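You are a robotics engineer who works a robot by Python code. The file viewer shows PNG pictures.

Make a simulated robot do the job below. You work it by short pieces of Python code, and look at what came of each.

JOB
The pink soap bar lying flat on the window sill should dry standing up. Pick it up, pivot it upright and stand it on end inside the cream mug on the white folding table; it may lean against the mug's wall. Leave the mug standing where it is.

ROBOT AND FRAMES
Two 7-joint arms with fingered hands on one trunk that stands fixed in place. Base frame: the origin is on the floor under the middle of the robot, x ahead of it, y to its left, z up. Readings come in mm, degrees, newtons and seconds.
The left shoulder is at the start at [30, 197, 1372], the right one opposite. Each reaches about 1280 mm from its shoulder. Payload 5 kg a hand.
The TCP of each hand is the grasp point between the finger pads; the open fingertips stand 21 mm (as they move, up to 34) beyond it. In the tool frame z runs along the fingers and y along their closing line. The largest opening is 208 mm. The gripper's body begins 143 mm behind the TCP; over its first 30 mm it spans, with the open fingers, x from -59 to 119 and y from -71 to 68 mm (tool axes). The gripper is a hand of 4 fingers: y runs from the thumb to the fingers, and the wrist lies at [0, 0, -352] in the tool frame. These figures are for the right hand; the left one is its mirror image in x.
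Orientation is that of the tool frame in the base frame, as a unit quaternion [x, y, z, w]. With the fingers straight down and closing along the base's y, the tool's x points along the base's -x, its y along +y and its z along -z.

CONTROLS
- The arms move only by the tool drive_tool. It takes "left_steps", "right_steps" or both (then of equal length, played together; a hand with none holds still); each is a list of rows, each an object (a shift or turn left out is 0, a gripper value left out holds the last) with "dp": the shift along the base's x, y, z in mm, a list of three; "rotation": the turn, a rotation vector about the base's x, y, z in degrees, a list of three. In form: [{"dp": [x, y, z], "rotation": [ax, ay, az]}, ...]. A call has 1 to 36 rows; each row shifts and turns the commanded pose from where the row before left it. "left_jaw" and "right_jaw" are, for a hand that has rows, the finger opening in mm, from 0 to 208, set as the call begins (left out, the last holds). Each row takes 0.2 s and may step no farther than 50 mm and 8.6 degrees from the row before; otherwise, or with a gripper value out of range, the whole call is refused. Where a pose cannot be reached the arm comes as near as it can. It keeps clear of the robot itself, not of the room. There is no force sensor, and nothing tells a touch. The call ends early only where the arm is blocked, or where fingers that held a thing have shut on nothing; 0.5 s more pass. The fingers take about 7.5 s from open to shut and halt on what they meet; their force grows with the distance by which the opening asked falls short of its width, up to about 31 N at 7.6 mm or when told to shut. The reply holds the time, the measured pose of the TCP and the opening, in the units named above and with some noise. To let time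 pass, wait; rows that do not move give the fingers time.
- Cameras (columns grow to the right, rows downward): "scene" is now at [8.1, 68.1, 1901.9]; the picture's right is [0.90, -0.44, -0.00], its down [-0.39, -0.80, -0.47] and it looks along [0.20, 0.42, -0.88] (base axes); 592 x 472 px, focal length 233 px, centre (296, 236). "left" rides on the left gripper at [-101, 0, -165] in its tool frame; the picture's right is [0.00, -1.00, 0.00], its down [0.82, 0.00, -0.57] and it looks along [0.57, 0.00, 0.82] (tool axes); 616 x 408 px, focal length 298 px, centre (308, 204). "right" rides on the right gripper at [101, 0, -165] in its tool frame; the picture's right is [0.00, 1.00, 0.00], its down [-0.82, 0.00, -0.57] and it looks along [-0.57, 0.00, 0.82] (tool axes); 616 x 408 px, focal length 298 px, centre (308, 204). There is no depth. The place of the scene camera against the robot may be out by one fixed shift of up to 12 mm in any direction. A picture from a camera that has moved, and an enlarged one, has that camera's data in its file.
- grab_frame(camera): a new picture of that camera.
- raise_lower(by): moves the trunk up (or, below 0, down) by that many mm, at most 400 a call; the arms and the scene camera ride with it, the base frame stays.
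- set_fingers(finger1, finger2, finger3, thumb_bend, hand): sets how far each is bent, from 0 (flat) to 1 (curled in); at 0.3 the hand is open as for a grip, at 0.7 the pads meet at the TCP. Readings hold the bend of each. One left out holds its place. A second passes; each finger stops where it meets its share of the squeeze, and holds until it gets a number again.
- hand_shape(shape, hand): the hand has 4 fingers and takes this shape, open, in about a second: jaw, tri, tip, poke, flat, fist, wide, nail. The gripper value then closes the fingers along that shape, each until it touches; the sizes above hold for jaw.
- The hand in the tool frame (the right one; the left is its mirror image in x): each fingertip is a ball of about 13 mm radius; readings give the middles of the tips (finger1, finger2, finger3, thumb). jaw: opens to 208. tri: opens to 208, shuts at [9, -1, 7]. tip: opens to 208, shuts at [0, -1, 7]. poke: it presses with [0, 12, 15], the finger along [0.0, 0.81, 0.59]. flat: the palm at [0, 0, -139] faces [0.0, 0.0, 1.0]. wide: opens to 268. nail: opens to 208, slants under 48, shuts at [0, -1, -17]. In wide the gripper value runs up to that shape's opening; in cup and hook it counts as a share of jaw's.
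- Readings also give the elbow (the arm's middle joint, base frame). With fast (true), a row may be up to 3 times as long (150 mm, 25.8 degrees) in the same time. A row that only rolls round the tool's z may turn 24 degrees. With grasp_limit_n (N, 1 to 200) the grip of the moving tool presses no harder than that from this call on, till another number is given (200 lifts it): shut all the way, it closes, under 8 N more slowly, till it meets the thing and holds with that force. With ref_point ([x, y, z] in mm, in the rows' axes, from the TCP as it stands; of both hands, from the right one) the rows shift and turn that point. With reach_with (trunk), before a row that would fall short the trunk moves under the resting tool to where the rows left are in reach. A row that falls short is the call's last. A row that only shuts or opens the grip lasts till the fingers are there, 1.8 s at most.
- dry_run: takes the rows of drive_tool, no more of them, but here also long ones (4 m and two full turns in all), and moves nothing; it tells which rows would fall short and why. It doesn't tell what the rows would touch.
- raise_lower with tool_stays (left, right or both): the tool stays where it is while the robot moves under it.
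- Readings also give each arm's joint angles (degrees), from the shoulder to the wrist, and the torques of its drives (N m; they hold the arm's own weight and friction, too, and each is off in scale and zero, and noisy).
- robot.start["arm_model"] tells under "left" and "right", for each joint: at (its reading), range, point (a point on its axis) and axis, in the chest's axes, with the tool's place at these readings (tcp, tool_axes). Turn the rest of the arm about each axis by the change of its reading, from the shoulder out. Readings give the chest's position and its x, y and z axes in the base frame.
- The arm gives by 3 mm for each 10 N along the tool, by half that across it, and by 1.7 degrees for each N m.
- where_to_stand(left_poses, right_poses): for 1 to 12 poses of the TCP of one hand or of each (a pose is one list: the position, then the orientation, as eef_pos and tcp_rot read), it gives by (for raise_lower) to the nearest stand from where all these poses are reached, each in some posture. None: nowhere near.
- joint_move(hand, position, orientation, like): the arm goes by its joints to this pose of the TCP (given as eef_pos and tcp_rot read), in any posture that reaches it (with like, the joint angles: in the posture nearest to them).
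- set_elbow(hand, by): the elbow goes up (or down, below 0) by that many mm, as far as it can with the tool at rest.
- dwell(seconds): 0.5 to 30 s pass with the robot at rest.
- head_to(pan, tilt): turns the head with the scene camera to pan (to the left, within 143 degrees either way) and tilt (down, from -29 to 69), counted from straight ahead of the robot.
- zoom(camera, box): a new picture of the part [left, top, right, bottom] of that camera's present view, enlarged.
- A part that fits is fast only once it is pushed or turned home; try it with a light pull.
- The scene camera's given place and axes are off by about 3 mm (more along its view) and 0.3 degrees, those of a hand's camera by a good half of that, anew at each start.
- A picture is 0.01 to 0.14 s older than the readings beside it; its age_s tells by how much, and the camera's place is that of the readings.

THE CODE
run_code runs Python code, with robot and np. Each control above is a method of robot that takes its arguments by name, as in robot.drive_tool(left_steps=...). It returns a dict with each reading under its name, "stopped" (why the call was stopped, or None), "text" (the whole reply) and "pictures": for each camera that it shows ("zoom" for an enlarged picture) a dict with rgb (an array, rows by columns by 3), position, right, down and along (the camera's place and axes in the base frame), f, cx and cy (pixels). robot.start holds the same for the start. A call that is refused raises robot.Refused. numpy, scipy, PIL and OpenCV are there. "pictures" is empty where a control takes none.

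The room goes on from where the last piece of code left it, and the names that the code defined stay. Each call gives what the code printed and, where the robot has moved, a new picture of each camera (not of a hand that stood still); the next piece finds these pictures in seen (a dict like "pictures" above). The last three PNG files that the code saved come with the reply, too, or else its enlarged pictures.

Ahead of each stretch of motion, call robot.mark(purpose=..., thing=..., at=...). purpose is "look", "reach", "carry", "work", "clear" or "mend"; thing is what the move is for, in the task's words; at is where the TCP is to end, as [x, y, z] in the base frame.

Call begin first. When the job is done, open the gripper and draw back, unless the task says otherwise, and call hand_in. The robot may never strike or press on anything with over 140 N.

Request:
begin()

```text
The code runs in /workdir/runs/start0.
t: 0.0
left_eef_pos: [591.6, 662.2, 1251.4]
left_tcp_rot: [0.0, 1.0, -0.001, 0.0]
left_grip_width: 207.8
left_shape: jaw
left_bend: [0.3, 0.3, 0.3, 0.3]
left_fingertips: [[-37.0, 116.7, 7.8], [-0.1, 116.7, 7.8], [36.0, 117.9, 7.3], [0.2, -119.8, 6.4]]
left_joint angles: [17.7, 22.6, -20.7, 80.3, -9.0, 66.5, 56.6]
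left_joint torques: [-14.21, -41.52, 3.12, -17.21, 0.17, -0.19, 0.34]
left_elbow: [231.6, 419.4, 1747.0]
right_eef_pos: [688.2, 138.6, 1261.3]
right_tcp_rot: [0.0, 1.0, -0.001, -0.001]
right_grip_width: 207.8
right_shape: jaw
right_bend: [0.3, 0.3, 0.3, 0.3]
right_fingertips: [[37.5, 116.3, 8.8], [0.0, 116.4, 9.7], [-37.3, 116.4, 8.9], [-0.4, -119.3, 6.2]]
right_joint angles: [-39.4, 45.0, -13.4, 77.2, -8.6, 68.5, -57.2]
right_joint torques: [-13.69, -45.98, 1.63, -17.91, 0.29, -0.24, -1.12]
right_elbow: [317.8, -92.8, 1736.8]
trunk travel left (down, up): [-224.0, 266.0]
chest position: [5.8, 3.5, 1370.9]
chest axes: [[1.0, 0.0, -0.0038], [0.0, 1.0, -0.0027], [0.0038, 0.0027, 1.0]]
head pan, tilt: [64.1, 61.9]
at 0 s; pictures: scene, right, left
```

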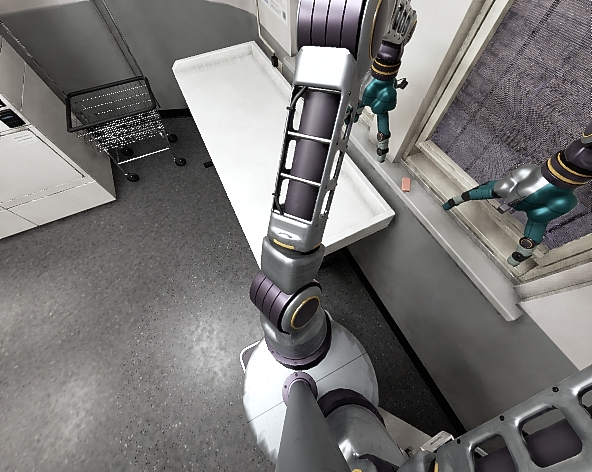

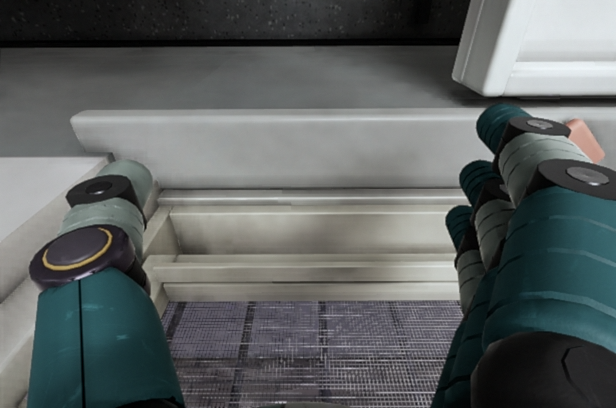

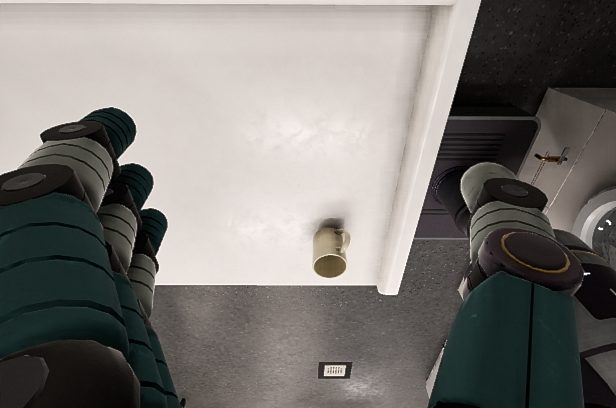

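```python
s=robot.start
print(s.keys())
for k,p in s['pictures'].items():
    print(k,{a:b for a,b in p.items() if a!='rgb'})
print(s['arm_model'])
z1=robot.zoom(camera='scene',box=[370,155,445,215])
z2=robot.zoom(camera='left',box=[280,210,385,290])
z3=robot.zoom(camera='right',box=[516,100,616,180])
for z in (z1,z2,z3):
    print({a:b for a,b in z['pictures']['zoom'].items() if a!='rgb'}, z['pictures']['zoom']['rgb'].shape)
```

```text
dict_keys(['stopped', 'text', 't', 'left_eef_pos', 'left_tcp_rot', 'left_grip_width', 'left_shape', 'left_bend', 'left_fingertips', 'left_joint angles', 'left_joint torques', 'left_elbow', 'right_eef_pos', 'right_tcp_rot', 'right_grip_width', 'right_shape', 'right_bend', 'right_fingertips', 'right_joint angles', 'right_joint torques', 'right_elbow', 'trunk travel left (down, up)', 'chest position', 'chest axes', 'head pan, tilt', 'pictures', 'arm_model'])
scene {'position': array([   8.1,   68.1, 1901.9]), 'right': array([ 0.8997, -0.4365, -0.0022]), 'down': array([-0.3869, -0.7952, -0.4669]), 'along': array([ 0.202 ,  0.421 , -0.8843]), 'f': 233.2, 'cx': 296.0, 'cy': 236.0, 'age_s': 0.041}
right {'position': array([ 588. ,  139.4, 1426.5]), 'right': array([ 4.9e-03,  1.0e+00, -5.0e-04]), 'down': array([ 0.8211, -0.0038,  0.5708]), 'along': array([ 0.5708, -0.0033, -0.8211]), 'f': 297.8, 'cx': 308.0, 'cy': 204.0, 'age_s': 0.025}
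left {'position': array([ 690.8,  663.7, 1413.8]), 'right': array([ 4.2e-03, -1.0e+00, -7.0e-04]), 'down': array([-0.8199, -0.0039,  0.5725]), 'along': array([-0.5725, -0.0018, -0.82  ]), 'f': 297.8, 'cx': 308.0, 'cy': 204.0, 'age_s': 0.046}
{'left': {'at': [17.73, 22.63, -20.67, 80.26, -9.0, 66.47, 56.61], 'range': [[-129.0, 129.0], [-84.0, 118.0], [-147.0, 147.0], [2.0, 147.0], [-164.0, 164.0], [-115.0, 115.0], [-172.0, 172.0]], 'point': [[25.4, 132.6, -165.0], [24.8, 193.2, 2.3], [76.9, 254.1, 121.4], [229.5, 415.2, 375.8], [348.3, 501.6, 359.6], [579.0, 653.6, 242.0], [579.5, 653.9, 172.0]], 'axis': [[-0.0036, 0.3404, 0.9403], [-0.3034, 0.8956, -0.3254], [-0.3634, -0.4244, -0.8294], [-0.5948, 0.7909, -0.1441], [-0.7682, -0.5063, 0.3918], [-0.5504, 0.8349, -0.0001], [-0.0068, -0.0044, 1.0]], 'slides': [False, False, False, False, False, False, False], 'tcp': [581.4, 655.2, -110.2], 'tool_axes': [[-1.0, 0.0, -0.0068], [0.0, 1.0, 0.0044], [0.0068, 0.0044, -1.0]]}, 'right': {'at': [-39.38, 45.0, -13.42, 77.24, -8.62, 68.5, -57.16], 'range': [[-129.0, 129.0], [-84.0, 118.0], [-147.0, 147.0], [2.0, 147.0], [-164.0, 164.0], [-115.0, 115.0], [-172.0, 172.0]], 'point': [[25.4, -139.1, -165.8], [24.8, -200.6, 1.3], [102.8, -175.2, 119.1], [314.1, -95.4, 370.0], [441.3, -21.0, 359.0], [676.8, 131.0, 251.1], [677.3, 131.3, 181.1]], 'axis': [[0.0036, 0.3454, -0.9385], [-0.6355, 0.7254, 0.2646], [0.5435, 0.1768, 0.8206], [-0.4908, 0.86, 0.1398], [0.7842, 0.506, -0.3592], [-0.5422, 0.8403, -0.0001], [0.0067, 0.0042, -1.0]], 'slides': [False, False, False, False, False, False, False], 'tcp': [679.2, 132.4, -101.0], 'tool_axes': [[-1.0, 0.0001, -0.0067], [0.0001, 1.0, 0.0042], [0.0067, 0.0042, -1.0]]}}
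{'position': array([   8.1,   68.1, 1901.9]), 'right': array([ 0.8997, -0.4365, -0.0022]), 'down': array([-0.3869, -0.7952, -0.4669]), 'along': array([ 0.202 ,  0.421 , -0.8843]), 'f': 1834.6, 'cx': -581.1, 'cy': 637.2, 'age_s': 0.041} (472, 592, 3)
{'position': array([ 690.8,  663.7, 1413.8]), 'right': array([ 4.2e-03, -1.0e+00, -7.0e-04]), 'down': array([-0.8199, -0.0039,  0.5725]), 'along': array([-0.5725, -0.0018, -0.82  ]), 'f': 1518.5, 'cx': 183.0, 'cy': -30.6, 'age_s': 0.046} (408, 616, 3)
{'position': array([ 588. ,  139.4, 1426.5]), 'right': array([ 4.9e-03,  1.0e+00, -5.0e-04]), 'down': array([ 0.8211, -0.0038,  0.5708]), 'along': array([ 0.5708, -0.0033, -0.8211]), 'f': 1518.5, 'cx': -954.8, 'cy': 530.4, 'age_s': 0.025} (408, 616, 3)
at 0 s; pictures: 002_zoom.png, 003_zoom.png, 004_zoom.png
```

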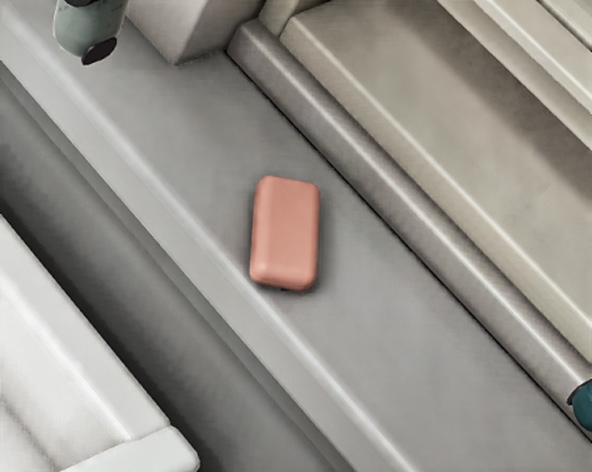

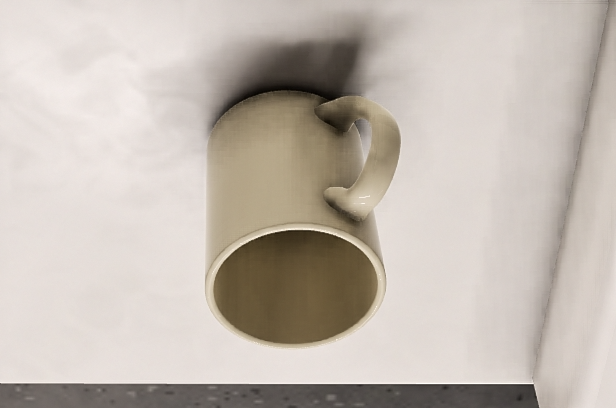

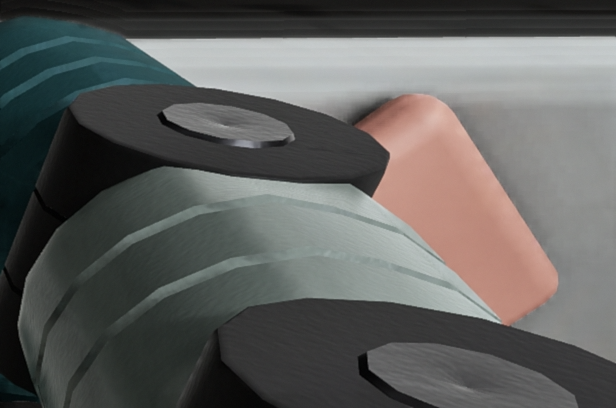

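```python
from PIL import Image, ImageDraw
from scipy.spatial.transform import Rotation as Rot
def ray(p,u,v):
    d=p['along']+p['right']*(u-p['cx'])/p['f']+p['down']*(v-p['cy'])/p['f']
    return p['position'].astype(float), d/np.linalg.norm(d)
def onz(p,u,v,z):
    o,d=ray(p,u,v); return o+d*(z-o[2])/d[2]
def proj(p,X):
    d=np.asarray(X,float)-p['position']
    return np.stack([p['cx']+p['f']*(d@p['right'])/(d@p['along']),p['cy']+p['f']*(d@p['down'])/(d@p['along'])],-1)
def tri(*rs):
    A=np.zeros((3,3));b=np.zeros(3)
    for o,d in rs:
        M=np.eye(3)-np.outer(d,d);A+=M;b+=M@o
    X=np.linalg.solve(A,b)
    return X,[np.linalg.norm(np.cross(X-o,d)) for o,d in rs]
np.set_printoptions(precision=2,suppress=True,linewidth=150)
Z1,Z2,Z3=[z['pictures']['zoom'] for z in (z1,z2,z3)]
print(tri(ray(Z1,262,180),ray(Z3,552,288)))
print(tri(ray(Z1,255,274),ray(Z3,425,100)))
S0=s['pictures']
z4=robot.zoom(camera='scene',box=[320,130,470,250])['pictures']['zoom']
z5=robot.zoom(camera='scene',box=[150,20,420,290])['pictures']['zoom']
z6=robot.zoom(camera='right',box=[416,0,616,180])['pictures']['zoom']
```

```text
(array([ 753.94,  506.24, 1091.92]), [np.float64(3.3373988468863347), np.float64(3.337398846886307)])
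(array([ 707.25,  452.24, 1092.13]), [np.float64(3.8992114383481207), np.float64(3.8992114383478977)])
at 0 s; pictures: 005_zoom.png, 006_zoom.png, 007_zoom.png
```

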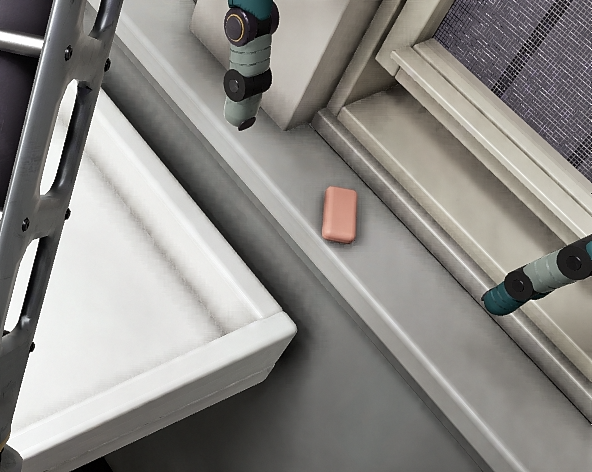

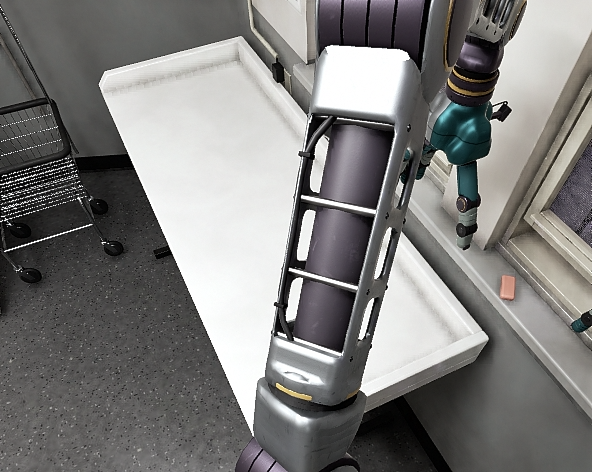

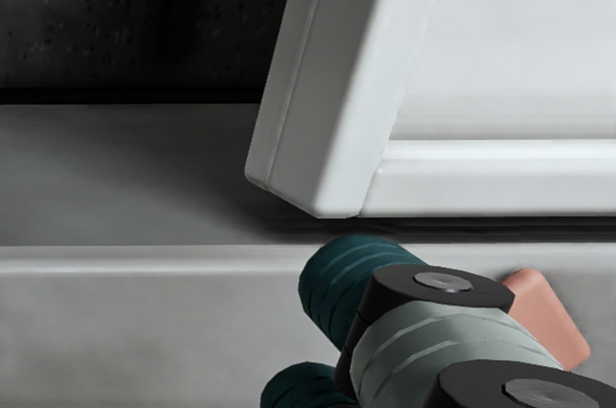

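```python
L0=S0['left'];R0=S0['right'];C0=S0['scene']
print('seam',tri(ray(z4,283,310),ray(z6,358,216)))
print('corner',tri(ray(z4,296,328),ray(z6,318,217)))
def plane(p,a,b):
    o,d1=ray(p,*a);_,d2=ray(p,*b);n=np.cross(d1,d2);n/=np.linalg.norm(n);return n,n@o
def hit(p,uv,pl):
    o,d=ray(p,*uv);n,c=pl;return o+d*(c-n@o)/(n@d)
pl=plane(z5,(103,97),(251,434))
for uv in [(0,383),(533,383)]: print('front edge',hit(Z2,uv,pl))
# sill front edge
pl=plane(z6,(0,246),(600,244))
for uv in [(0,73),(355,472)]: print('sill edge',hit(Z1,uv,pl))
for z in (880,900,920,940,960):
    print(z,'mug base far',onz(Z2,285,91,z))
for z in (980,1000,1020,1040,1060):
    a,b,c,d=onz(Z2,205,287,z),onz(Z2,386,285,z),onz(Z2,295,224,z),onz(Z2,296,349,z)
    print(z,a,b,c,d,np.linalg.norm(a-b),np.linalg.norm(c-d))
z7=robot.zoom(camera='scene',box=[386,168,428,202])['pictures']['zoom']
z8=robot.zoom(camera='scene',box=[470,250,570,330])['pictures']['zoom']
z9=robot.zoom(camera='right',box=[50,90,230,210])['pictures']['zoom']
```

```text
seam (array([720.22, 452.48, 937.66]), [np.float64(4.039198180079273), np.float64(4.039198180079555)])
corner (array([720.84, 424.89, 935.36]), [np.float64(3.1732373817679593), np.float64(3.1732373817678354)])
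front edge [ 14.51 763.62 849.9 ]
front edge [ 15.75 465.52 849.68]
sill edge [ 704.14  673.77 1050.28]
sill edge [ 699.42  336.2  1064.08]
880 mug base far [251.   615.93 880.  ]
900 mug base far [267.47 617.72 900.  ]
920 mug base far [283.95 619.51 920.  ]
940 mug base far [300.43 621.3  940.  ]
960 mug base far [316.91 623.09 960.  ]
980 [229.96 653.1  980.  ] [231.49 579.37 980.  ] [265.63 618.04 980.  ] [192.78 614.23 980.  ] 73.75118441250285 72.94805847762001
1000 [ 251.2   653.59 1000.  ] [ 252.66  583.26 1000.  ] [ 285.23  620.15 1000.  ] [ 215.74  616.51 1000.  ] 70.35094538933545 69.58484692955084
1020 [ 272.45  654.08 1020.  ] [ 273.84  587.15 1020.  ] [ 304.83  622.25 1020.  ] [ 238.7  618.8 1020. ] 66.95070636616792 66.22163538148165
1040 [ 293.7   654.57 1040.  ] [ 295.01  591.03 1040.  ] [ 324.44  624.36 1040.  ] [ 261.66  621.08 1040.  ] 63.55046734300039 62.85842383341247
1060 [ 314.94  655.06 1060.  ] [ 316.19  594.92 1060.  ] [ 344.04  626.46 1060.  ] [ 284.62  623.36 1060.  ] 60.15022831983298 59.4952122853433
at 0 s; pictures: 008_zoom.png, 009_zoom.png, 010_zoom.png
```

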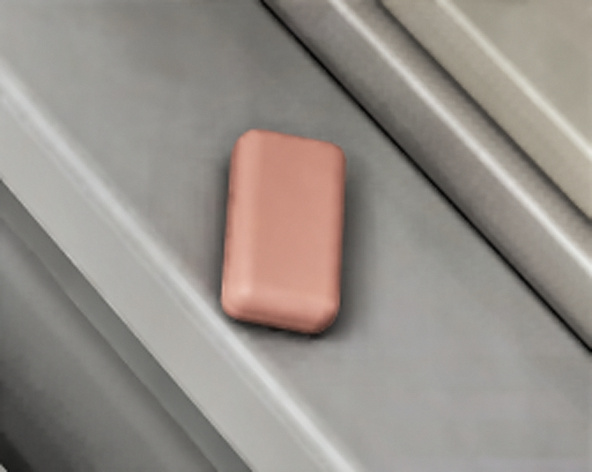

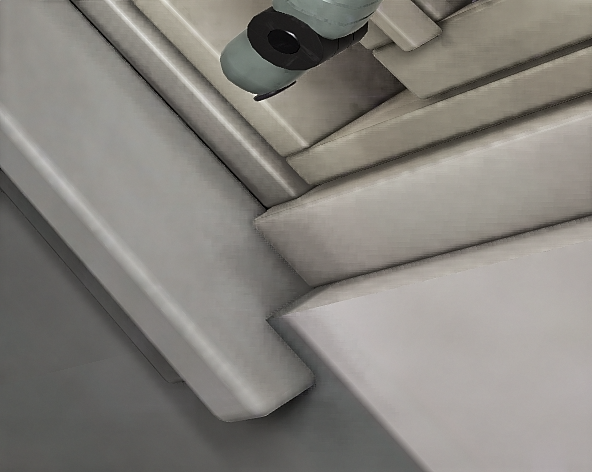

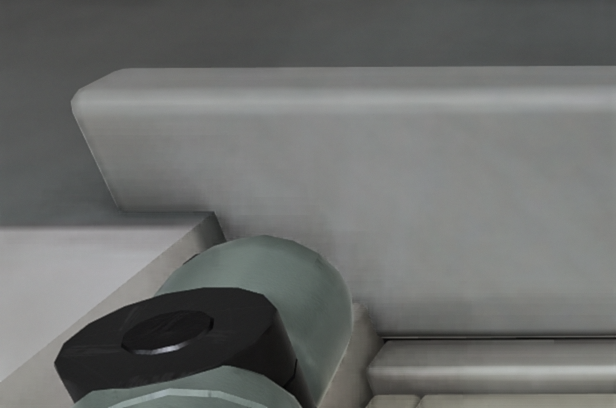

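```python
print(tri(ray(z8,268,320),ray(z9,215,212)))
print(tri(ray(z8,268,208),ray(z9,385,338)))
print(tri(ray(z8,314,377),ray(z9,120,208)))
for zt in (1085,1092,1100):
    P=[onz(z7,*uv,zt) for uv in [(250,131),(346,146),(337,310),(240,293)]]
    print(zt,np.array(P),[np.linalg.norm(P[i]-P[(i+1)%4]) for i in range(4)])
for zs in (1065,1075):
    print('sill back',onz(Z1,226,52,zs),onz(Z1,591,440,zs),'wall corner',onz(Z1,176,65,zs),onz(Z1,130,20,zs),'front',onz(Z1,10,45,zs),onz(Z1,405,465,zs))
    print('soap bottom', onz(z7,226,314,zs),onz(z7,320,334,zs))
za=robot.zoom(camera='scene',box=[360,0,592,200])['pictures']['zoom']
zb=robot.zoom(camera='right',box=[556,110,616,170])['pictures']['zoom']
```

```text
(array([ 747.34, -106.18, 1088.35]), [np.float64(3.5016590038344666), np.float64(3.50165900383436)])
(array([ 802.31,  -59.77, 1087.75]), [np.float64(3.5846362184455005), np.float64(3.5846362184454166)])
(array([ 745.78, -140.55, 1087.33]), [np.float64(3.0877972176624606), np.float64(3.0877972176622035)])
1085 [[ 768.12  513.89 1085.  ]
 [ 792.31  494.96 1085.  ]
 [ 746.22  442.05 1085.  ]
 [ 722.84  461.05 1085.  ]] [np.float64(30.714399080208217), np.float64(70.17348783455986), np.float64(30.125163053986054), np.float64(69.58445743301772)]
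1092 [[ 761.61  510.07 1092.  ]
 [ 785.6   491.31 1092.  ]
 [ 739.9   438.85 1092.  ]
 [ 716.72  457.68 1092.  ]] [np.float64(30.451207999829336), np.float64(69.57217260033055), np.float64(29.867021125502802), np.float64(68.9881895886902)]
1100 [[ 754.17  505.7  1100.  ]
 [ 777.92  487.13 1100.  ]
 [ 732.67  435.19 1100.  ]
 [ 709.72  453.84 1100.  ]] [np.float64(30.150418193682217), np.float64(68.88495518978283), np.float64(29.572001778664813), np.float64(68.30674062374456)]
sill back [ 827.82  616.64 1065.  ] [ 827.85  296.08 1065.  ] wall corner [ 793.37  621.31 1065.  ] [ 790.76  665.06 1065.  ] front [ 711.05  680.19 1065.  ] [ 725.92  327.64 1065.  ]
soap bottom [ 730.82  465.7  1065.  ] [ 753.05  445.77 1065.  ]
sill back [ 818.02  610.08 1075.  ] [ 818.05  293.35 1075.  ] wall corner [ 783.99  614.7  1075.  ] [ 781.41  657.92 1075.  ] front [ 702.65  672.88 1075.  ] [ 717.35  324.54 1075.  ]
soap bottom [ 722.18  460.95 1075.  ] [ 744.15  441.26 1075.  ]
at 0 s; pictures: 011_zoom.png, 012_zoom.png
```

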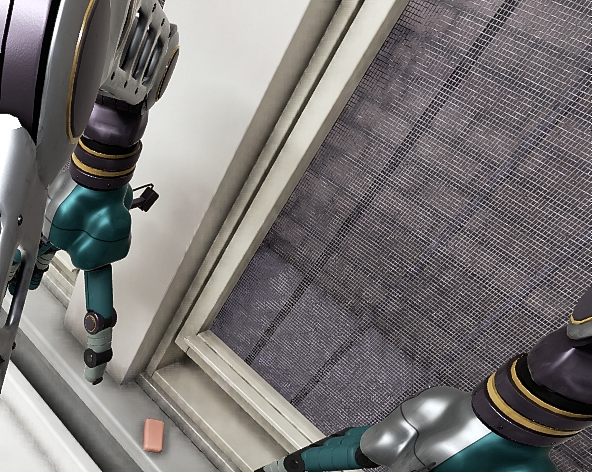

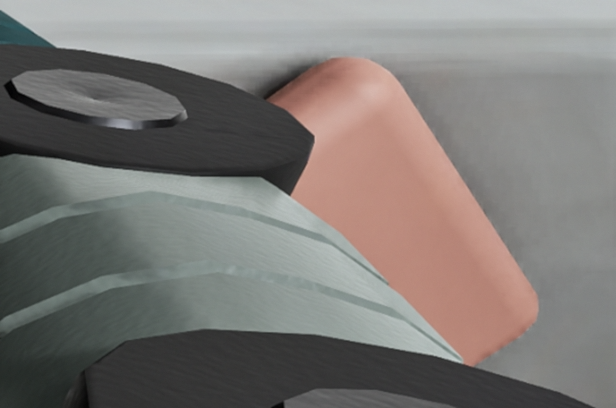

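```python
def tips(r,h):
    R=Rot.from_quat(r[h+'_tcp_rot']);return np.array(r[h+'_eef_pos'])+R.apply(np.array(r[h+'_fingertips']))
def draw(p,pts,name,rad=None,lines=None):
    im=Image.fromarray(p['rgb'].astype(np.uint8)).copy();d=ImageDraw.Draw(im)
    for X in pts:
        u,v=proj(p,X);r=2 if rad is None else rad*p['f']/((X-p['position'])@p['along'])
        d.ellipse([u-r,v-r,u+r,v+r],outline=(255,0,0))
    for L in (lines or []):
        d.line([tuple(q) for q in proj(p,np.array(L))],fill=(0,255,0))
    if name: im.save(name)
    return im
ims=[]
for X in (tips(s,'left')[3],tips(s,'right')[3],tips(s,'right')[0]):
    u,v=proj(C0,X)
    zz=robot.zoom(camera='scene',box=[int(u-20),int(v-16),int(u+20),int(v+16)])['pictures']['zoom']
    ims.append(draw(zz,[X],None,13))
W=Image.new('RGB',(592*3,472))
for i,m in enumerate(ims):W.paste(m,(592*i,0))
W.save('tips.png')
def Rtool(az,al):
    a=np.radians(az);t=np.radians(al)
    u=np.array([np.cos(a),np.sin(a),0]);y=np.array([-np.sin(a),np.cos(a),0])
    z=u*np.sin(t)+np.array([0,0,-1])*np.cos(t)
    return Rot.from_matrix(np.column_stack([np.cross(y,z),y,z]))
def row(p0,R0,p1,R1): return {'dp':(np.array(p1,float)-np.array(p0,float)).tolist(),'rotation':(R1*R0.inv()).as_rotvec(degrees=True).tolist()}
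p0=np.array(s['left_eef_pos']);Rl0=Rot.from_quat(s['left_tcp_rot'])
for al in (35,45,55):
    Rg=Rtool(49,al);zt=Rg.as_matrix()[:,2]
    pg=np.array([722,450,1101])-14*zt
    pp=pg-30*zt+[0,0,50]
    Rm=Rtool(49,al-90)
    rows=[row(p0,Rl0,pp,Rg),row(pp,Rg,pg,Rg),row(pg,Rg,pg+[-40,0,80],Rg),row(pg+[-40,0,80],Rg,[195,620,1060],Rm),row([195,620,1060],Rm,[195,620,965],Rm)]
    print(al,robot.dry_run(left_steps=rows)['text'])
```

```text
35 every row is in reach
left fingertips at the last pose, as now bent (base frame): [[114.0, 706.0, 931.0], [100.0, 690.0, 962.0], [87.0, 674.0, 992.0], [280.0, 536.0, 963.0]]
45 every row is in reach
left fingertips at the last pose, as now bent (base frame): [[118.0, 711.0, 935.0], [101.0, 691.0, 961.0], [84.0, 671.0, 987.0], [281.0, 536.0, 962.0]]
55 every row is in reach
left fingertips at the last pose, as now bent (base frame): [[122.0, 715.0, 939.0], [102.0, 692.0, 960.0], [82.0, 669.0, 981.0], [281.0, 537.0, 961.0]]
at 0 s; pictures: scene, tips.png
```

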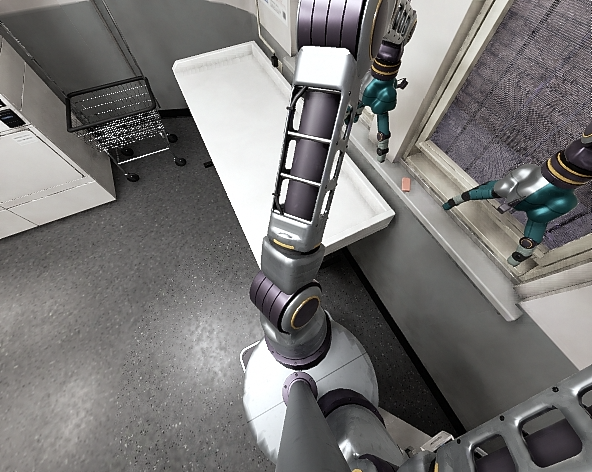

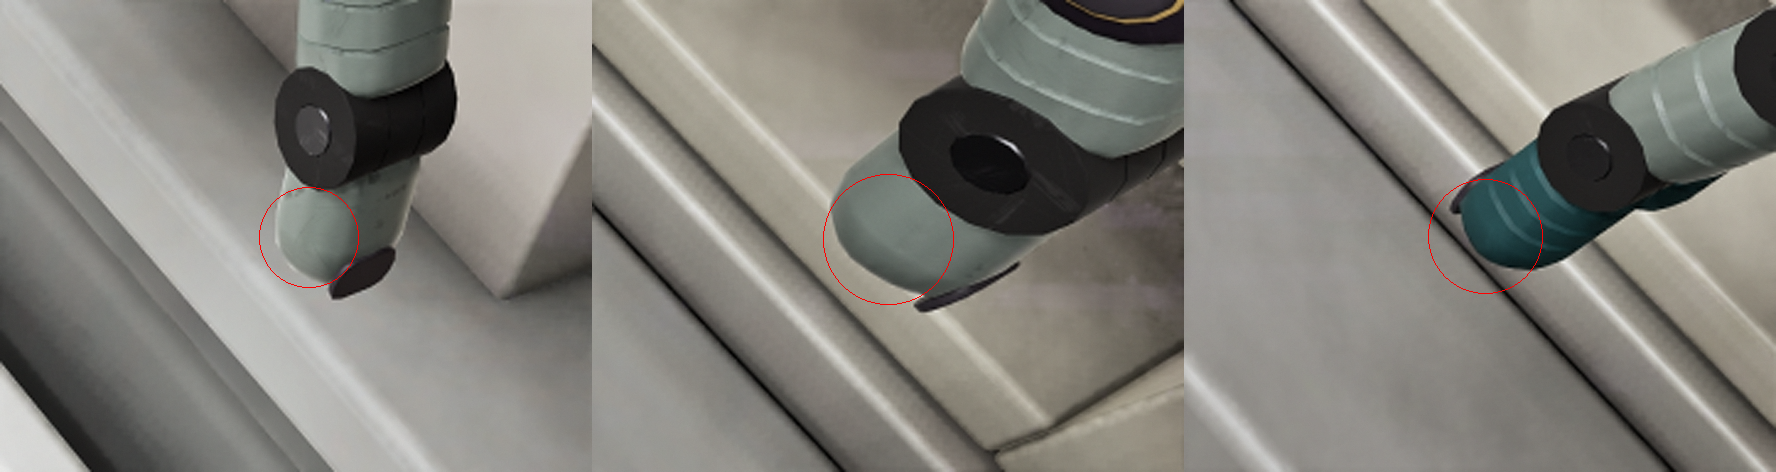

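```python
from scipy.spatial.transform import Slerp
def path_rows(ps,Rs):
    return [row(ps[i],Rs[i],ps[i+1],Rs[i+1]) for i in range(len(ps)-1)]
def ease(n):
    t=np.linspace(0,1,n+1);return t*t*(3-2*t)
def bez(cs,t):
    cs=[np.array(c,float) for c in cs]
    while len(cs)>1: cs=[a*(1-t)+b*t for a,b in zip(cs[:-1],cs[1:])]
    return cs[0]
def curve(cs,Ra,Rb,n):
    e=ease(n);sl=Slerp([0,1],Rot.concatenate([Ra,Rb]))
    return [bez(cs,t) for t in e],[sl(t) for t in e]
def show(r,keys=('stopped','t','left_eef_pos','left_tcp_rot','left_grip_width','left_bend','left_fingertips','left_joint angles','left_joint torques','left_elbow','right_eef_pos')):
    for k in keys: print(k,r.get(k))
AL=28
Rg=Rtool(49,AL)
pp=np.array([712,446,1170.])
ps,Rs=curve([p0,[660,520,1250],pp],Rl0,Rg,16)
rows=path_rows(ps,Rs)
print(robot.dry_run(left_steps=rows+[row(pp,Rg,pp-[0,0,58],Rg)])['text'])
for az in (49,20,0):
    print(az,robot.dry_run(left_steps=rows+[row(pp,Rg,[195,620,1060],Rtool(az,AL-90)),{'dp':[0,0,-100]}])['text'])
robot.mark(purpose='reach',thing='pink soap bar',at=[714,444,1113])
r=robot.hand_shape(shape='tip',hand='left');show(r)
```

```text
every row is in reach
left fingertips at the last pose, as now bent (base frame): [[645.0, 548.0, 1124.0], [624.0, 524.0, 1106.0], [603.0, 499.0, 1089.0], [802.0, 368.0, 1108.0]]
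49 every row is in reach
left fingertips at the last pose, as now bent (base frame): [[112.0, 703.0, 925.0], [100.0, 690.0, 958.0], [89.0, 677.0, 990.0], [280.0, 535.0, 958.0]]
20 every row is in reach
left fingertips at the last pose, as now bent (base frame): [[163.0, 732.0, 925.0], [147.0, 726.0, 958.0], [130.0, 720.0, 990.0], [229.0, 503.0, 958.0]]
0 every row is in reach
left fingertips at the last pose, as now bent (base frame): [[204.0, 735.0, 925.0], [186.0, 735.0, 958.0], [169.0, 735.0, 990.0], [187.0, 498.0, 958.0]]
stopped None
t 0.9
left_eef_pos [589.9, 662.1, 1250.5]
left_tcp_rot [0.0, 1.0, -0.001, -0.001]
left_grip_width 207.9
left_bend [0.01, 0.3, 0.01, 0.22]
left_fingertips [[-37.1, 161.5, -17.8], [-0.1, 116.7, 7.8], [37.3, 161.9, -17.7], [0.2, -119.8, 6.4]]
left_joint angles [17.7, 22.7, -20.7, 80.3, -9.0, 66.5, 56.6]
left_joint torques [-13.4, -41.91, 4.42, -18.41, 0.16, -0.15, 0.24]
left_elbow [231.6, 419.4, 1747.0]
right_eef_pos [688.1, 139.4, 1262.5]
at 1 s; pictures: scene
```

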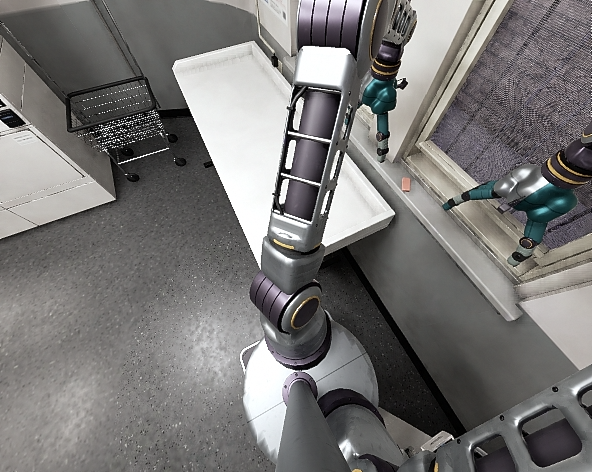

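```python
r=robot.drive_tool(left_steps=rows,left_jaw=72);show(r)
r1=r
L1=robot.grab_frame(camera='left')['pictures']['left']
u,v=proj(L1,[738,468,1098]);print(u,v)
l1=robot.zoom(camera='left',box=[int(u-100),int(v-66),int(u+100),int(v+66)])['pictures']['zoom']
```

```text
stopped None
t 5.3
left_eef_pos [710.5, 444.4, 1171.1]
left_tcp_rot [-0.402, 0.884, 0.101, 0.219]
left_grip_width 71.6
left_bend [0.01, 0.56, 0.01, 0.56]
left_fingertips [[-37.3, 161.0, -15.5], [-0.7, 48.1, 8.0], [37.1, 160.3, -15.7], [-0.7, -51.9, 5.3]]
left_joint angles [-31.4, 31.0, -49.6, 111.4, -34.2, 23.4, 156.3]
left_joint torques [-15.26, -25.82, -2.37, -15.72, -0.89, -0.85, 0.13]
left_elbow [277.5, 229.1, 1782.4]
right_eef_pos [688.1, 139.4, 1262.6]
314.8436934442953 140.15847595959457
at 5 s; pictures: scene, left, 028_zoom.png
```

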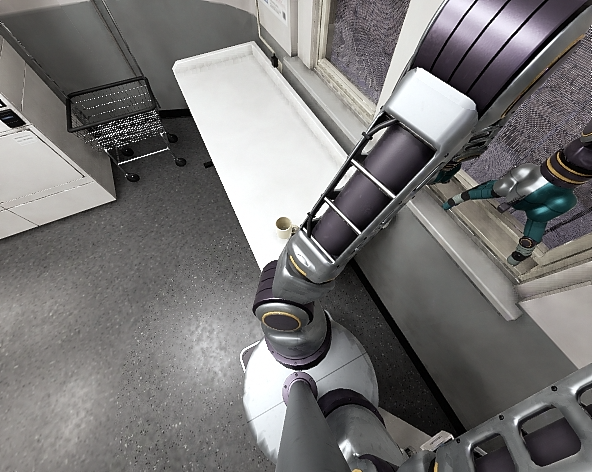

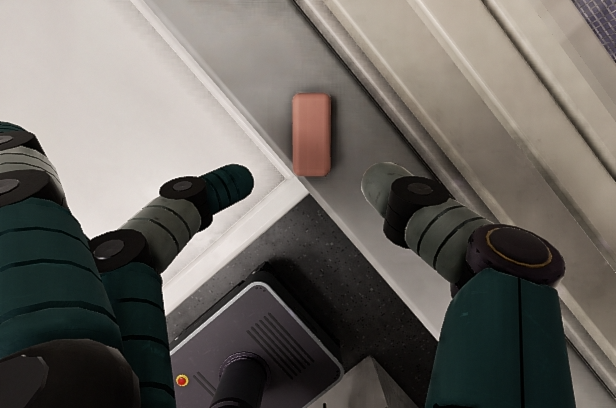

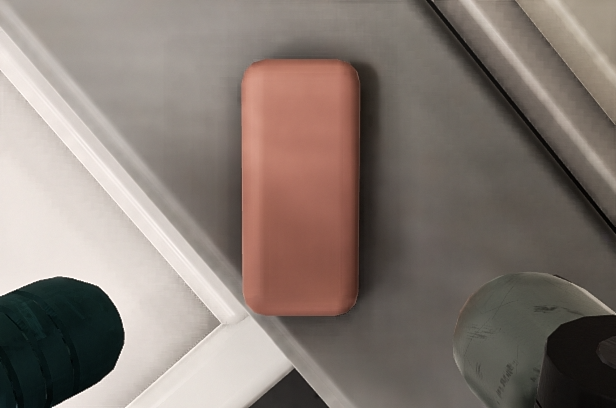

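```python
m1=robot.zoom(camera='scene',box=[262,208,312,248])['pictures']['zoom']
rb=robot.zoom(camera='right',box=[556,110,616,170])['pictures']['zoom']
l1b=robot.zoom(camera='left',box=[245,90,380,180])['pictures']['zoom']
print({a:b for a,b in l1.items() if a!='rgb'})
for z in (1090,1095,1100,1105):
    a,b,c,d=onz(l1,300,59,z),onz(l1,300,316,z),onz(l1,242,190,z),onz(l1,359,190,z)
    print(z,a,b,np.linalg.norm(a-b),np.linalg.norm(c-d))
print('seam',tri(ray(l1,224,325),ray(z6,358,216)))
# sill back line
pl=plane(R0,(165,189),(460,188))
for uv in [(426,0),(615,231)]:print(hit(l1,uv,pl))
```

```text
{'position': array([ 717.3,  453.6, 1363.7]), 'right': array([ 0.76, -0.65,  0.  ]), 'down': array([-0.65, -0.75,  0.12]), 'along': array([-0.08, -0.09, -0.99]), 'f': 917.1, 'cx': 289.5, 'cy': 401.1, 'age_s': 0.041}
1090 [ 763.09  501.62 1090.  ] [ 715.03  445.79 1090.  ] 73.66235175637397 34.22543746016313
1095 [ 762.25  500.74 1095.  ] [ 715.07  445.93 1095.  ] 72.31667488833642 33.60020111635316
1100 [ 761.41  499.87 1100.  ] [ 715.11  446.08 1100.  ] 70.97099802029886 32.97496477254303
1105 [ 760.58  498.99 1105.  ] [ 715.16  446.22 1105.  ] 69.62532115226132 32.34972842873285
seam (array([700.74, 452.4 , 945.93]), [np.float64(17.918521116748792), np.float64(17.918521116748938)])
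[ 804.67  492.07 1077.79]
[ 805.73  401.59 1075.99]
at 5 s; pictures: 030_zoom.png, 031_zoom.png, 032_zoom.png
```

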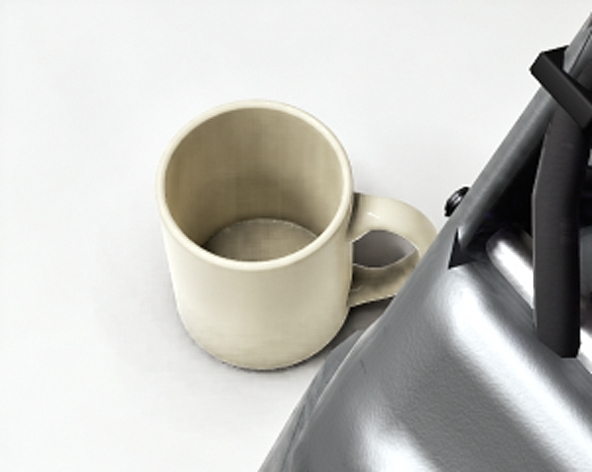

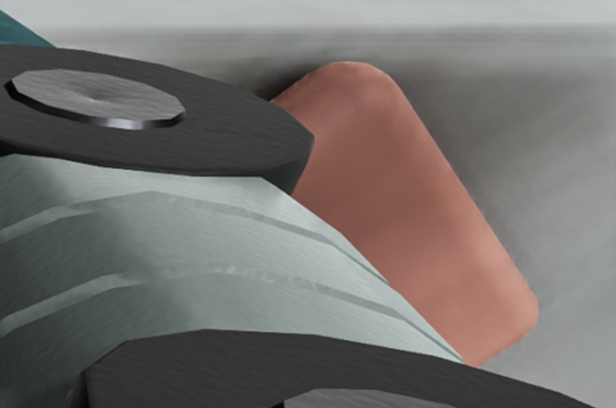

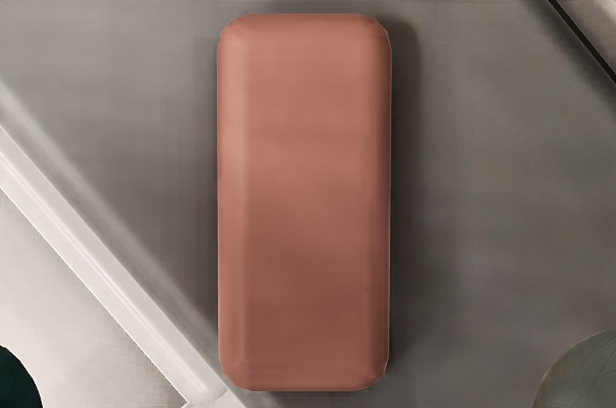

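```python
import cv2
from scipy.optimize import least_squares
from scipy import ndimage as ndi
def pinkmask(p,thr=0.5):
    a=p['rgb'].astype(float);q=(a[...,0]-a[...,1])/(a[...,0]+a[...,1]+10)
    q=cv2.GaussianBlur(q,(0,0),1.0)
    m=q>0.1
    lab,n=ndi.label(m);k=np.argmax(np.bincount(lab.ravel())[1:])+1
    return ndi.binary_fill_holes(lab==k)
def support_planes(p,angs,m=None):
    if m is None:m=pinkmask(p)
    vv,uu=np.nonzero(m);P=np.stack([uu+.5,vv+.5],1);out=[]
    for a in np.radians(angs):
        n=np.array([np.cos(a),np.sin(a)]);h=(P@n).max()+.4
        N=n[0]*p['right']*p['f']+n[1]*p['down']*p['f']+(n[0]*p['cx']+n[1]*p['cy']-h)*p['along']
        out.append(N/np.linalg.norm(N))
    return np.array(out),p['position'].astype(float)
def box_res(c,R,dims,rad,N,o):
    h=np.array(dims)/2-rad
    return N@(c-o)+np.abs(N@R.as_matrix())@h+rad
A=np.arange(0,360,7.5)
SP=[support_planes(l1b,A),support_planes(z7,A),support_planes(rb,np.arange(-125,58,7.5)),support_planes(zb,np.arange(-125,58,7.5))]
def res(x):
    R=Rot.from_euler('z',x[3],degrees=True);o=[]
    for i,(N,oo) in enumerate(SP):
        o.append(box_res(x[:3],R,x[4:7],x[7],N,oo+(x[8:11] if i==1 else x[11:14] if i>=2 else 0)))
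    return np.concatenate(o+[x[8:11]*0.04,x[11:14]*0.15])
f=least_squares(res,[738,472,1090,49,71,33,16,5,0,0,0,0,0,0]);print(f.x,np.std(f.fun))
soap0=f.x.copy()
# mug rim
for z in (930,940,950):
    a,b,c,d=onz(Z2,205,287,z),onz(Z2,386,285,z),onz(Z2,295,224,z),onz(Z2,296,349,z)
    print(z,'left',(c+d)[0]/2,(a+b)[1]/2,np.linalg.norm(a-b),np.linalg.norm(c-d))
    a,b,c,d=onz(m1,157,186,z),onz(m1,354,184,z),onz(m1,255,100,z),onz(m1,255,271,z)
    print(z,'scene',(a+b+c+d)/4,np.linalg.norm(a-b),np.linalg.norm(c-d))
draw(L1,tips(r1,'left'),'lt.png',13)
```

```text
[ 739.76  473.86 1083.47   49.3    75.13   35.1    16.17    7.31   -7.65    0.96   -6.25   -2.19    1.74    0.79] 0.12777273749830256
930 left 176.0017631464579 610.7664051647746 82.25178197042166 81.35608734779282
930 scene [205.4  617.28 930.  ] 80.98047907292364 81.86797130921804
940 left 186.64248734764723 611.8605265958458 80.55166245883791 79.6744815737582
940 scene [203.37 611.6  940.  ] 80.14708935312406 81.02544819190578
950 left 197.2832115488366 612.9546480269171 78.85154294725415 77.99287579972363
950 scene [201.33 605.93 950.  ] 79.31369963332446 80.18292507459373
at 5 s; pictures: lt.png
```

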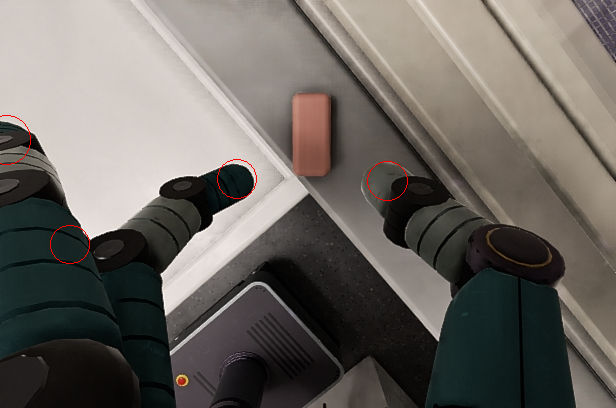

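```python
g=robot.grab_frame(camera='left');print(g.keys(), g['text'][:300])
for i in range(3):
    g=robot.grab_frame(camera='left');print(g['pictures']['left']['position'],g.get('left_eef_pos'))
pc=np.array(r1['left_eef_pos']);Rc=Rot.from_quat(r1['left_tcp_rot'])
print('cam in tool',Rc.inv().apply(L1['position']-pc), (Rc*Rg.inv()).as_rotvec(degrees=True))
tg=np.array([721.0,452.0,1104.])
ps,Rs=curve([pc,[tg[0],tg[1],1140],tg],Rg,Rg,8)
r=robot.drive_tool(left_steps=path_rows(ps,Rs),left_jaw=54);show(r);r2=r
L2=robot.grab_frame(camera='left')['pictures']['left']
l2=robot.zoom(camera='left',box=[188,60,428,220])['pictures']['zoom']
rb2=robot.zoom(camera='right',box=[526,95,616,170])['pictures']['zoom']
```

```text
dict_keys(['stopped', 'text', 'taken', 'pictures']) taken
[ 717.3  453.6 1363.7] None
[ 717.3  453.6 1363.7] None
[ 717.3  453.6 1363.7] None
cam in tool [-100.18    1.39 -164.89] [ 0.01  0.18 -0.06]
stopped None
t 7.2
left_eef_pos [721.5, 452.1, 1105.1]
left_tcp_rot [-0.402, 0.883, 0.101, 0.219]
left_grip_width 53.6
left_bend [0.0, 0.6, 0.0, 0.6]
left_fingertips [[-37.8, 164.0, -20.7], [-0.2, 39.9, 7.6], [36.1, 164.6, -19.9], [-0.3, -42.0, 6.0]]
left_joint angles [-28.4, 39.7, -51.1, 111.0, -25.6, 15.0, 151.2]
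left_joint torques [-16.35, -30.76, -6.1, -14.43, -0.39, -0.93, 0.14]
left_elbow [333.1, 199.1, 1742.9]
right_eef_pos [688.3, 139.4, 1262.5]
at 7 s; pictures: scene, left, 039_zoom.png, 040_zoom.png
```

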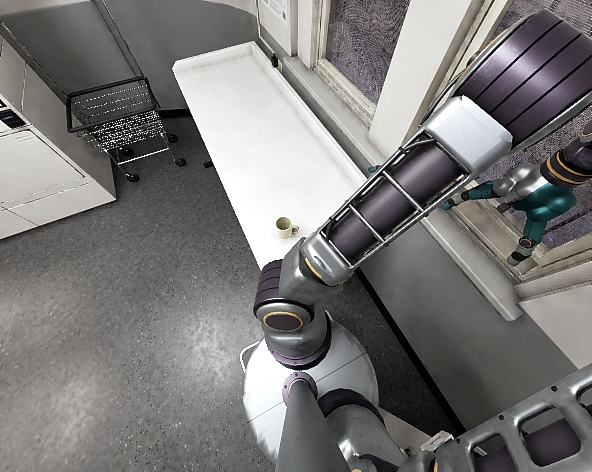

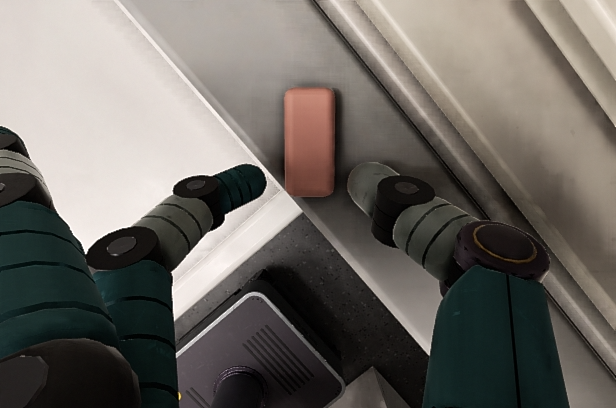

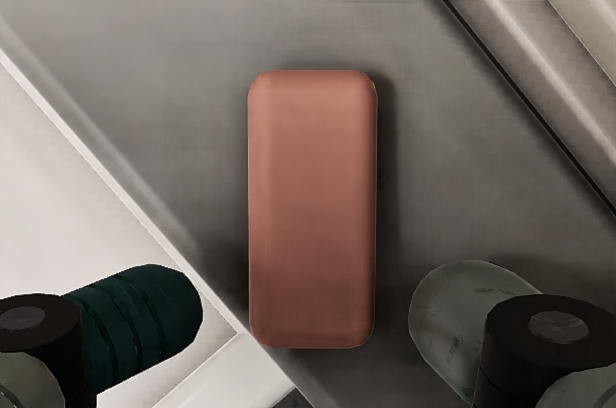

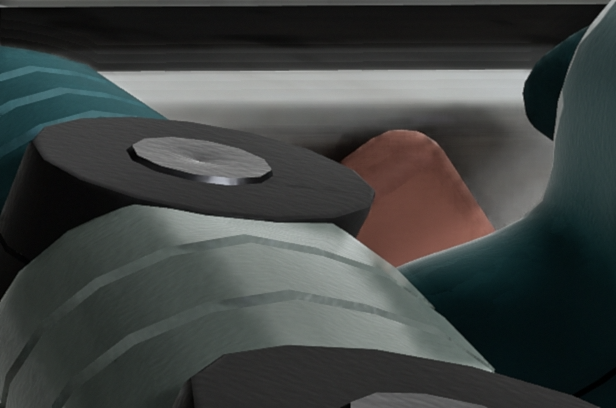

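```python
l2b=robot.zoom(camera='left',box=[218,82,398,202])['pictures']['zoom']
SP=[support_planes(l1b,A),support_planes(z7,A),support_planes(rb,np.arange(-125,58,7.5)),support_planes(zb,np.arange(-125,58,7.5)),support_planes(l2b,A)]
def res(x,use):
    R=Rot.from_euler('z',x[3],degrees=True);o=[]
    for i,(N,oo) in enumerate(SP):
        if i in use:o.append(box_res(x[:3],R,x[4:7],x[7],N,oo+(x[8:11] if i==1 else x[11:14] if i in(2,3) else x[14:17] if i==0 else 0)))
    return np.concatenate(o+[x[8:11]*0.04,x[11:14]*0.15,x[14:17]*0.5,[(x[6]-16)*0.1]])
for use in ([0,1,2,3,4],[0,4]):
    f=least_squares(res,list(soap0)+[0,0,0],args=(use,));print(f.x,np.std(f.fun))
print(tips(r2,'left'),L2['position'])
m2=robot.zoom(camera='scene',box=[262,208,312,248])['pictures']['zoom']
draw(l2,tips(r2,'left'),'lt.png',13)
```

```text
[ 739.7   473.24 1082.74   49.26   75.2    35.26   16.3     7.44   -8.29    0.02   -6.35   -2.28    1.17    0.03   -0.08   -0.65   -0.39] 0.1293790017981992
[ 739.76  473.31 1082.02   49.17   75.63   35.72   16.      7.79    0.      0.     -0.      0.      0.      0.     -0.13   -0.68   -0.17] 0.10557506126076034
[[ 613.37  577.55 1141.47]
 [ 693.83  481.11 1098.57]
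 [ 570.25  529.01 1106.16]
 [ 755.2   426.87 1099.84]] [ 727.7  461.3 1295.6]
at 7 s; pictures: lt.png
```

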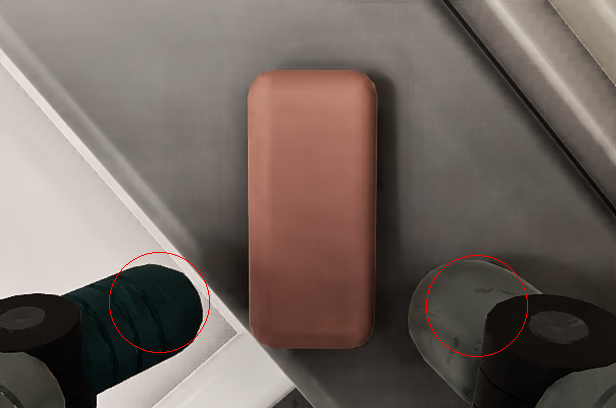

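```python
d=np.array([2.7,0.7,-7.5])
r=robot.drive_tool(left_steps=[{'dp':(d*k).tolist()} for k in (0.45,0.35,0.2)]);show(r)
r=robot.drive_tool(left_steps=[{'dp':[0,0,0]}]*2,left_jaw=0,grasp_limit_n=12);show(r);r3=r
l3=robot.zoom(camera='left',box=[218,82,398,212])['pictures']['zoom']
```

```text
stopped None
t 8.3
left_eef_pos [722.4, 450.8, 1099.6]
left_tcp_rot [-0.402, 0.883, 0.095, 0.222]
left_grip_width 53.9
left_bend [0.0, 0.6, 0.0, 0.6]
left_fingertips [[-37.8, 164.0, -20.7], [-0.2, 39.9, 7.6], [36.1, 164.6, -19.9], [-0.1, -41.0, 5.7]]
left_joint angles [-27.8, 39.9, -50.7, 111.0, -25.4, 13.9, 151.1]
left_joint torques [-14.19, -27.23, -3.8, -10.68, -0.29, -0.5, -0.04]
left_elbow [335.2, 202.2, 1742.7]
right_eef_pos [688.0, 139.3, 1262.5]
stopped None
t 10.4
left_eef_pos [725.5, 449.0, 1100.1]
left_tcp_rot [-0.402, 0.883, 0.094, 0.224]
left_grip_width 31.4
left_bend [0.17, 0.66, 0.14, 0.63]
left_fingertips [[-36.6, 137.1, -0.1], [-0.3, 23.6, 7.3], [36.8, 141.6, -1.5], [-0.1, -32.7, 6.5]]
left_joint angles [-27.7, 39.8, -50.5, 111.0, -25.3, 13.6, 151.1]
left_joint torques [-12.64, -25.92, -6.0, -8.87, -0.49, 1.29, -0.02]
left_elbow [335.2, 202.2, 1742.7]
right_eef_pos [688.1, 139.3, 1262.6]
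at 10 s; pictures: scene, left, 046_zoom.png
```

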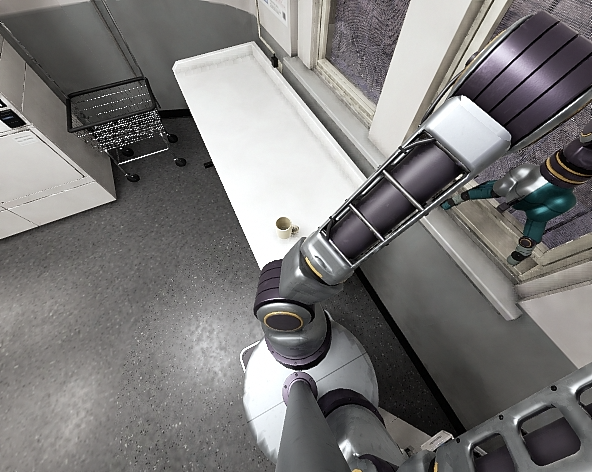

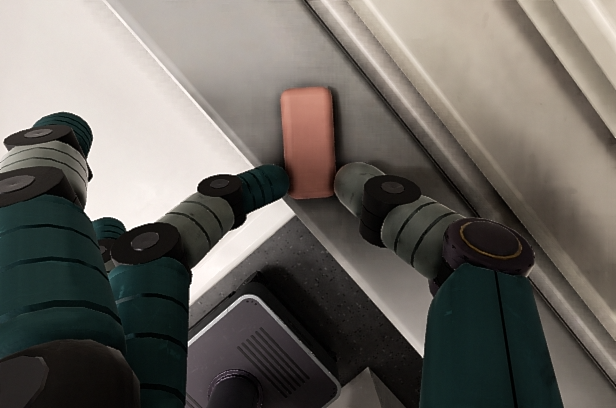

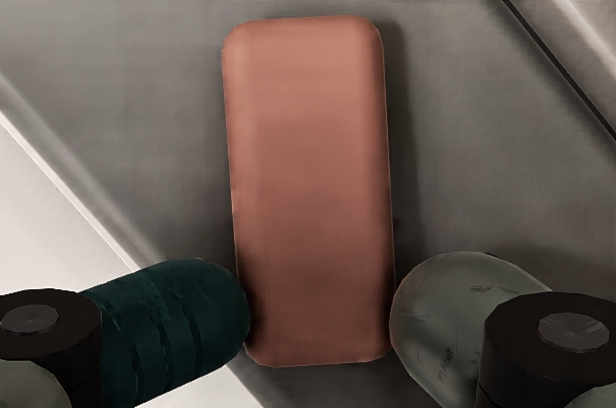

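```python
robot.mark(purpose='carry',thing='pink soap bar',at=[185,605,965])
r=robot.drive_tool(left_steps=[{'dp':[0,0,k]} for k in (2,3,5,8,10,10,8)]);show(r);r4=r
l4=robot.zoom(camera='left',box=[203,72,413,222])['pictures']['zoom']
rb4=robot.grab_frame(camera='right')['pictures']['right'];Image.fromarray(rb4['rgb']).save('r.png');Image.fromarray(l4['rgb']).save('l.png')
```

```text
stopped None
t 12.2
left_eef_pos [724.2, 452.0, 1143.4]
left_tcp_rot [-0.401, 0.884, 0.1, 0.218]
left_grip_width 29.8
left_bend [0.23, 0.65, 0.24, 0.63]
left_fingertips [[-37.0, 127.9, 3.8], [0.3, 25.9, 8.1], [37.1, 127.9, 3.4], [-0.1, -32.7, 6.5]]
left_joint angles [-30.4, 36.0, -51.9, 109.9, -25.2, 19.5, 149.0]
left_joint torques [-15.13, -27.78, -4.68, -16.3, -0.41, -1.14, 0.22]
left_elbow [309.8, 205.1, 1762.5]
right_eef_pos [688.2, 139.3, 1262.6]
at 12 s; pictures: scene, left, r.png, l.png
```

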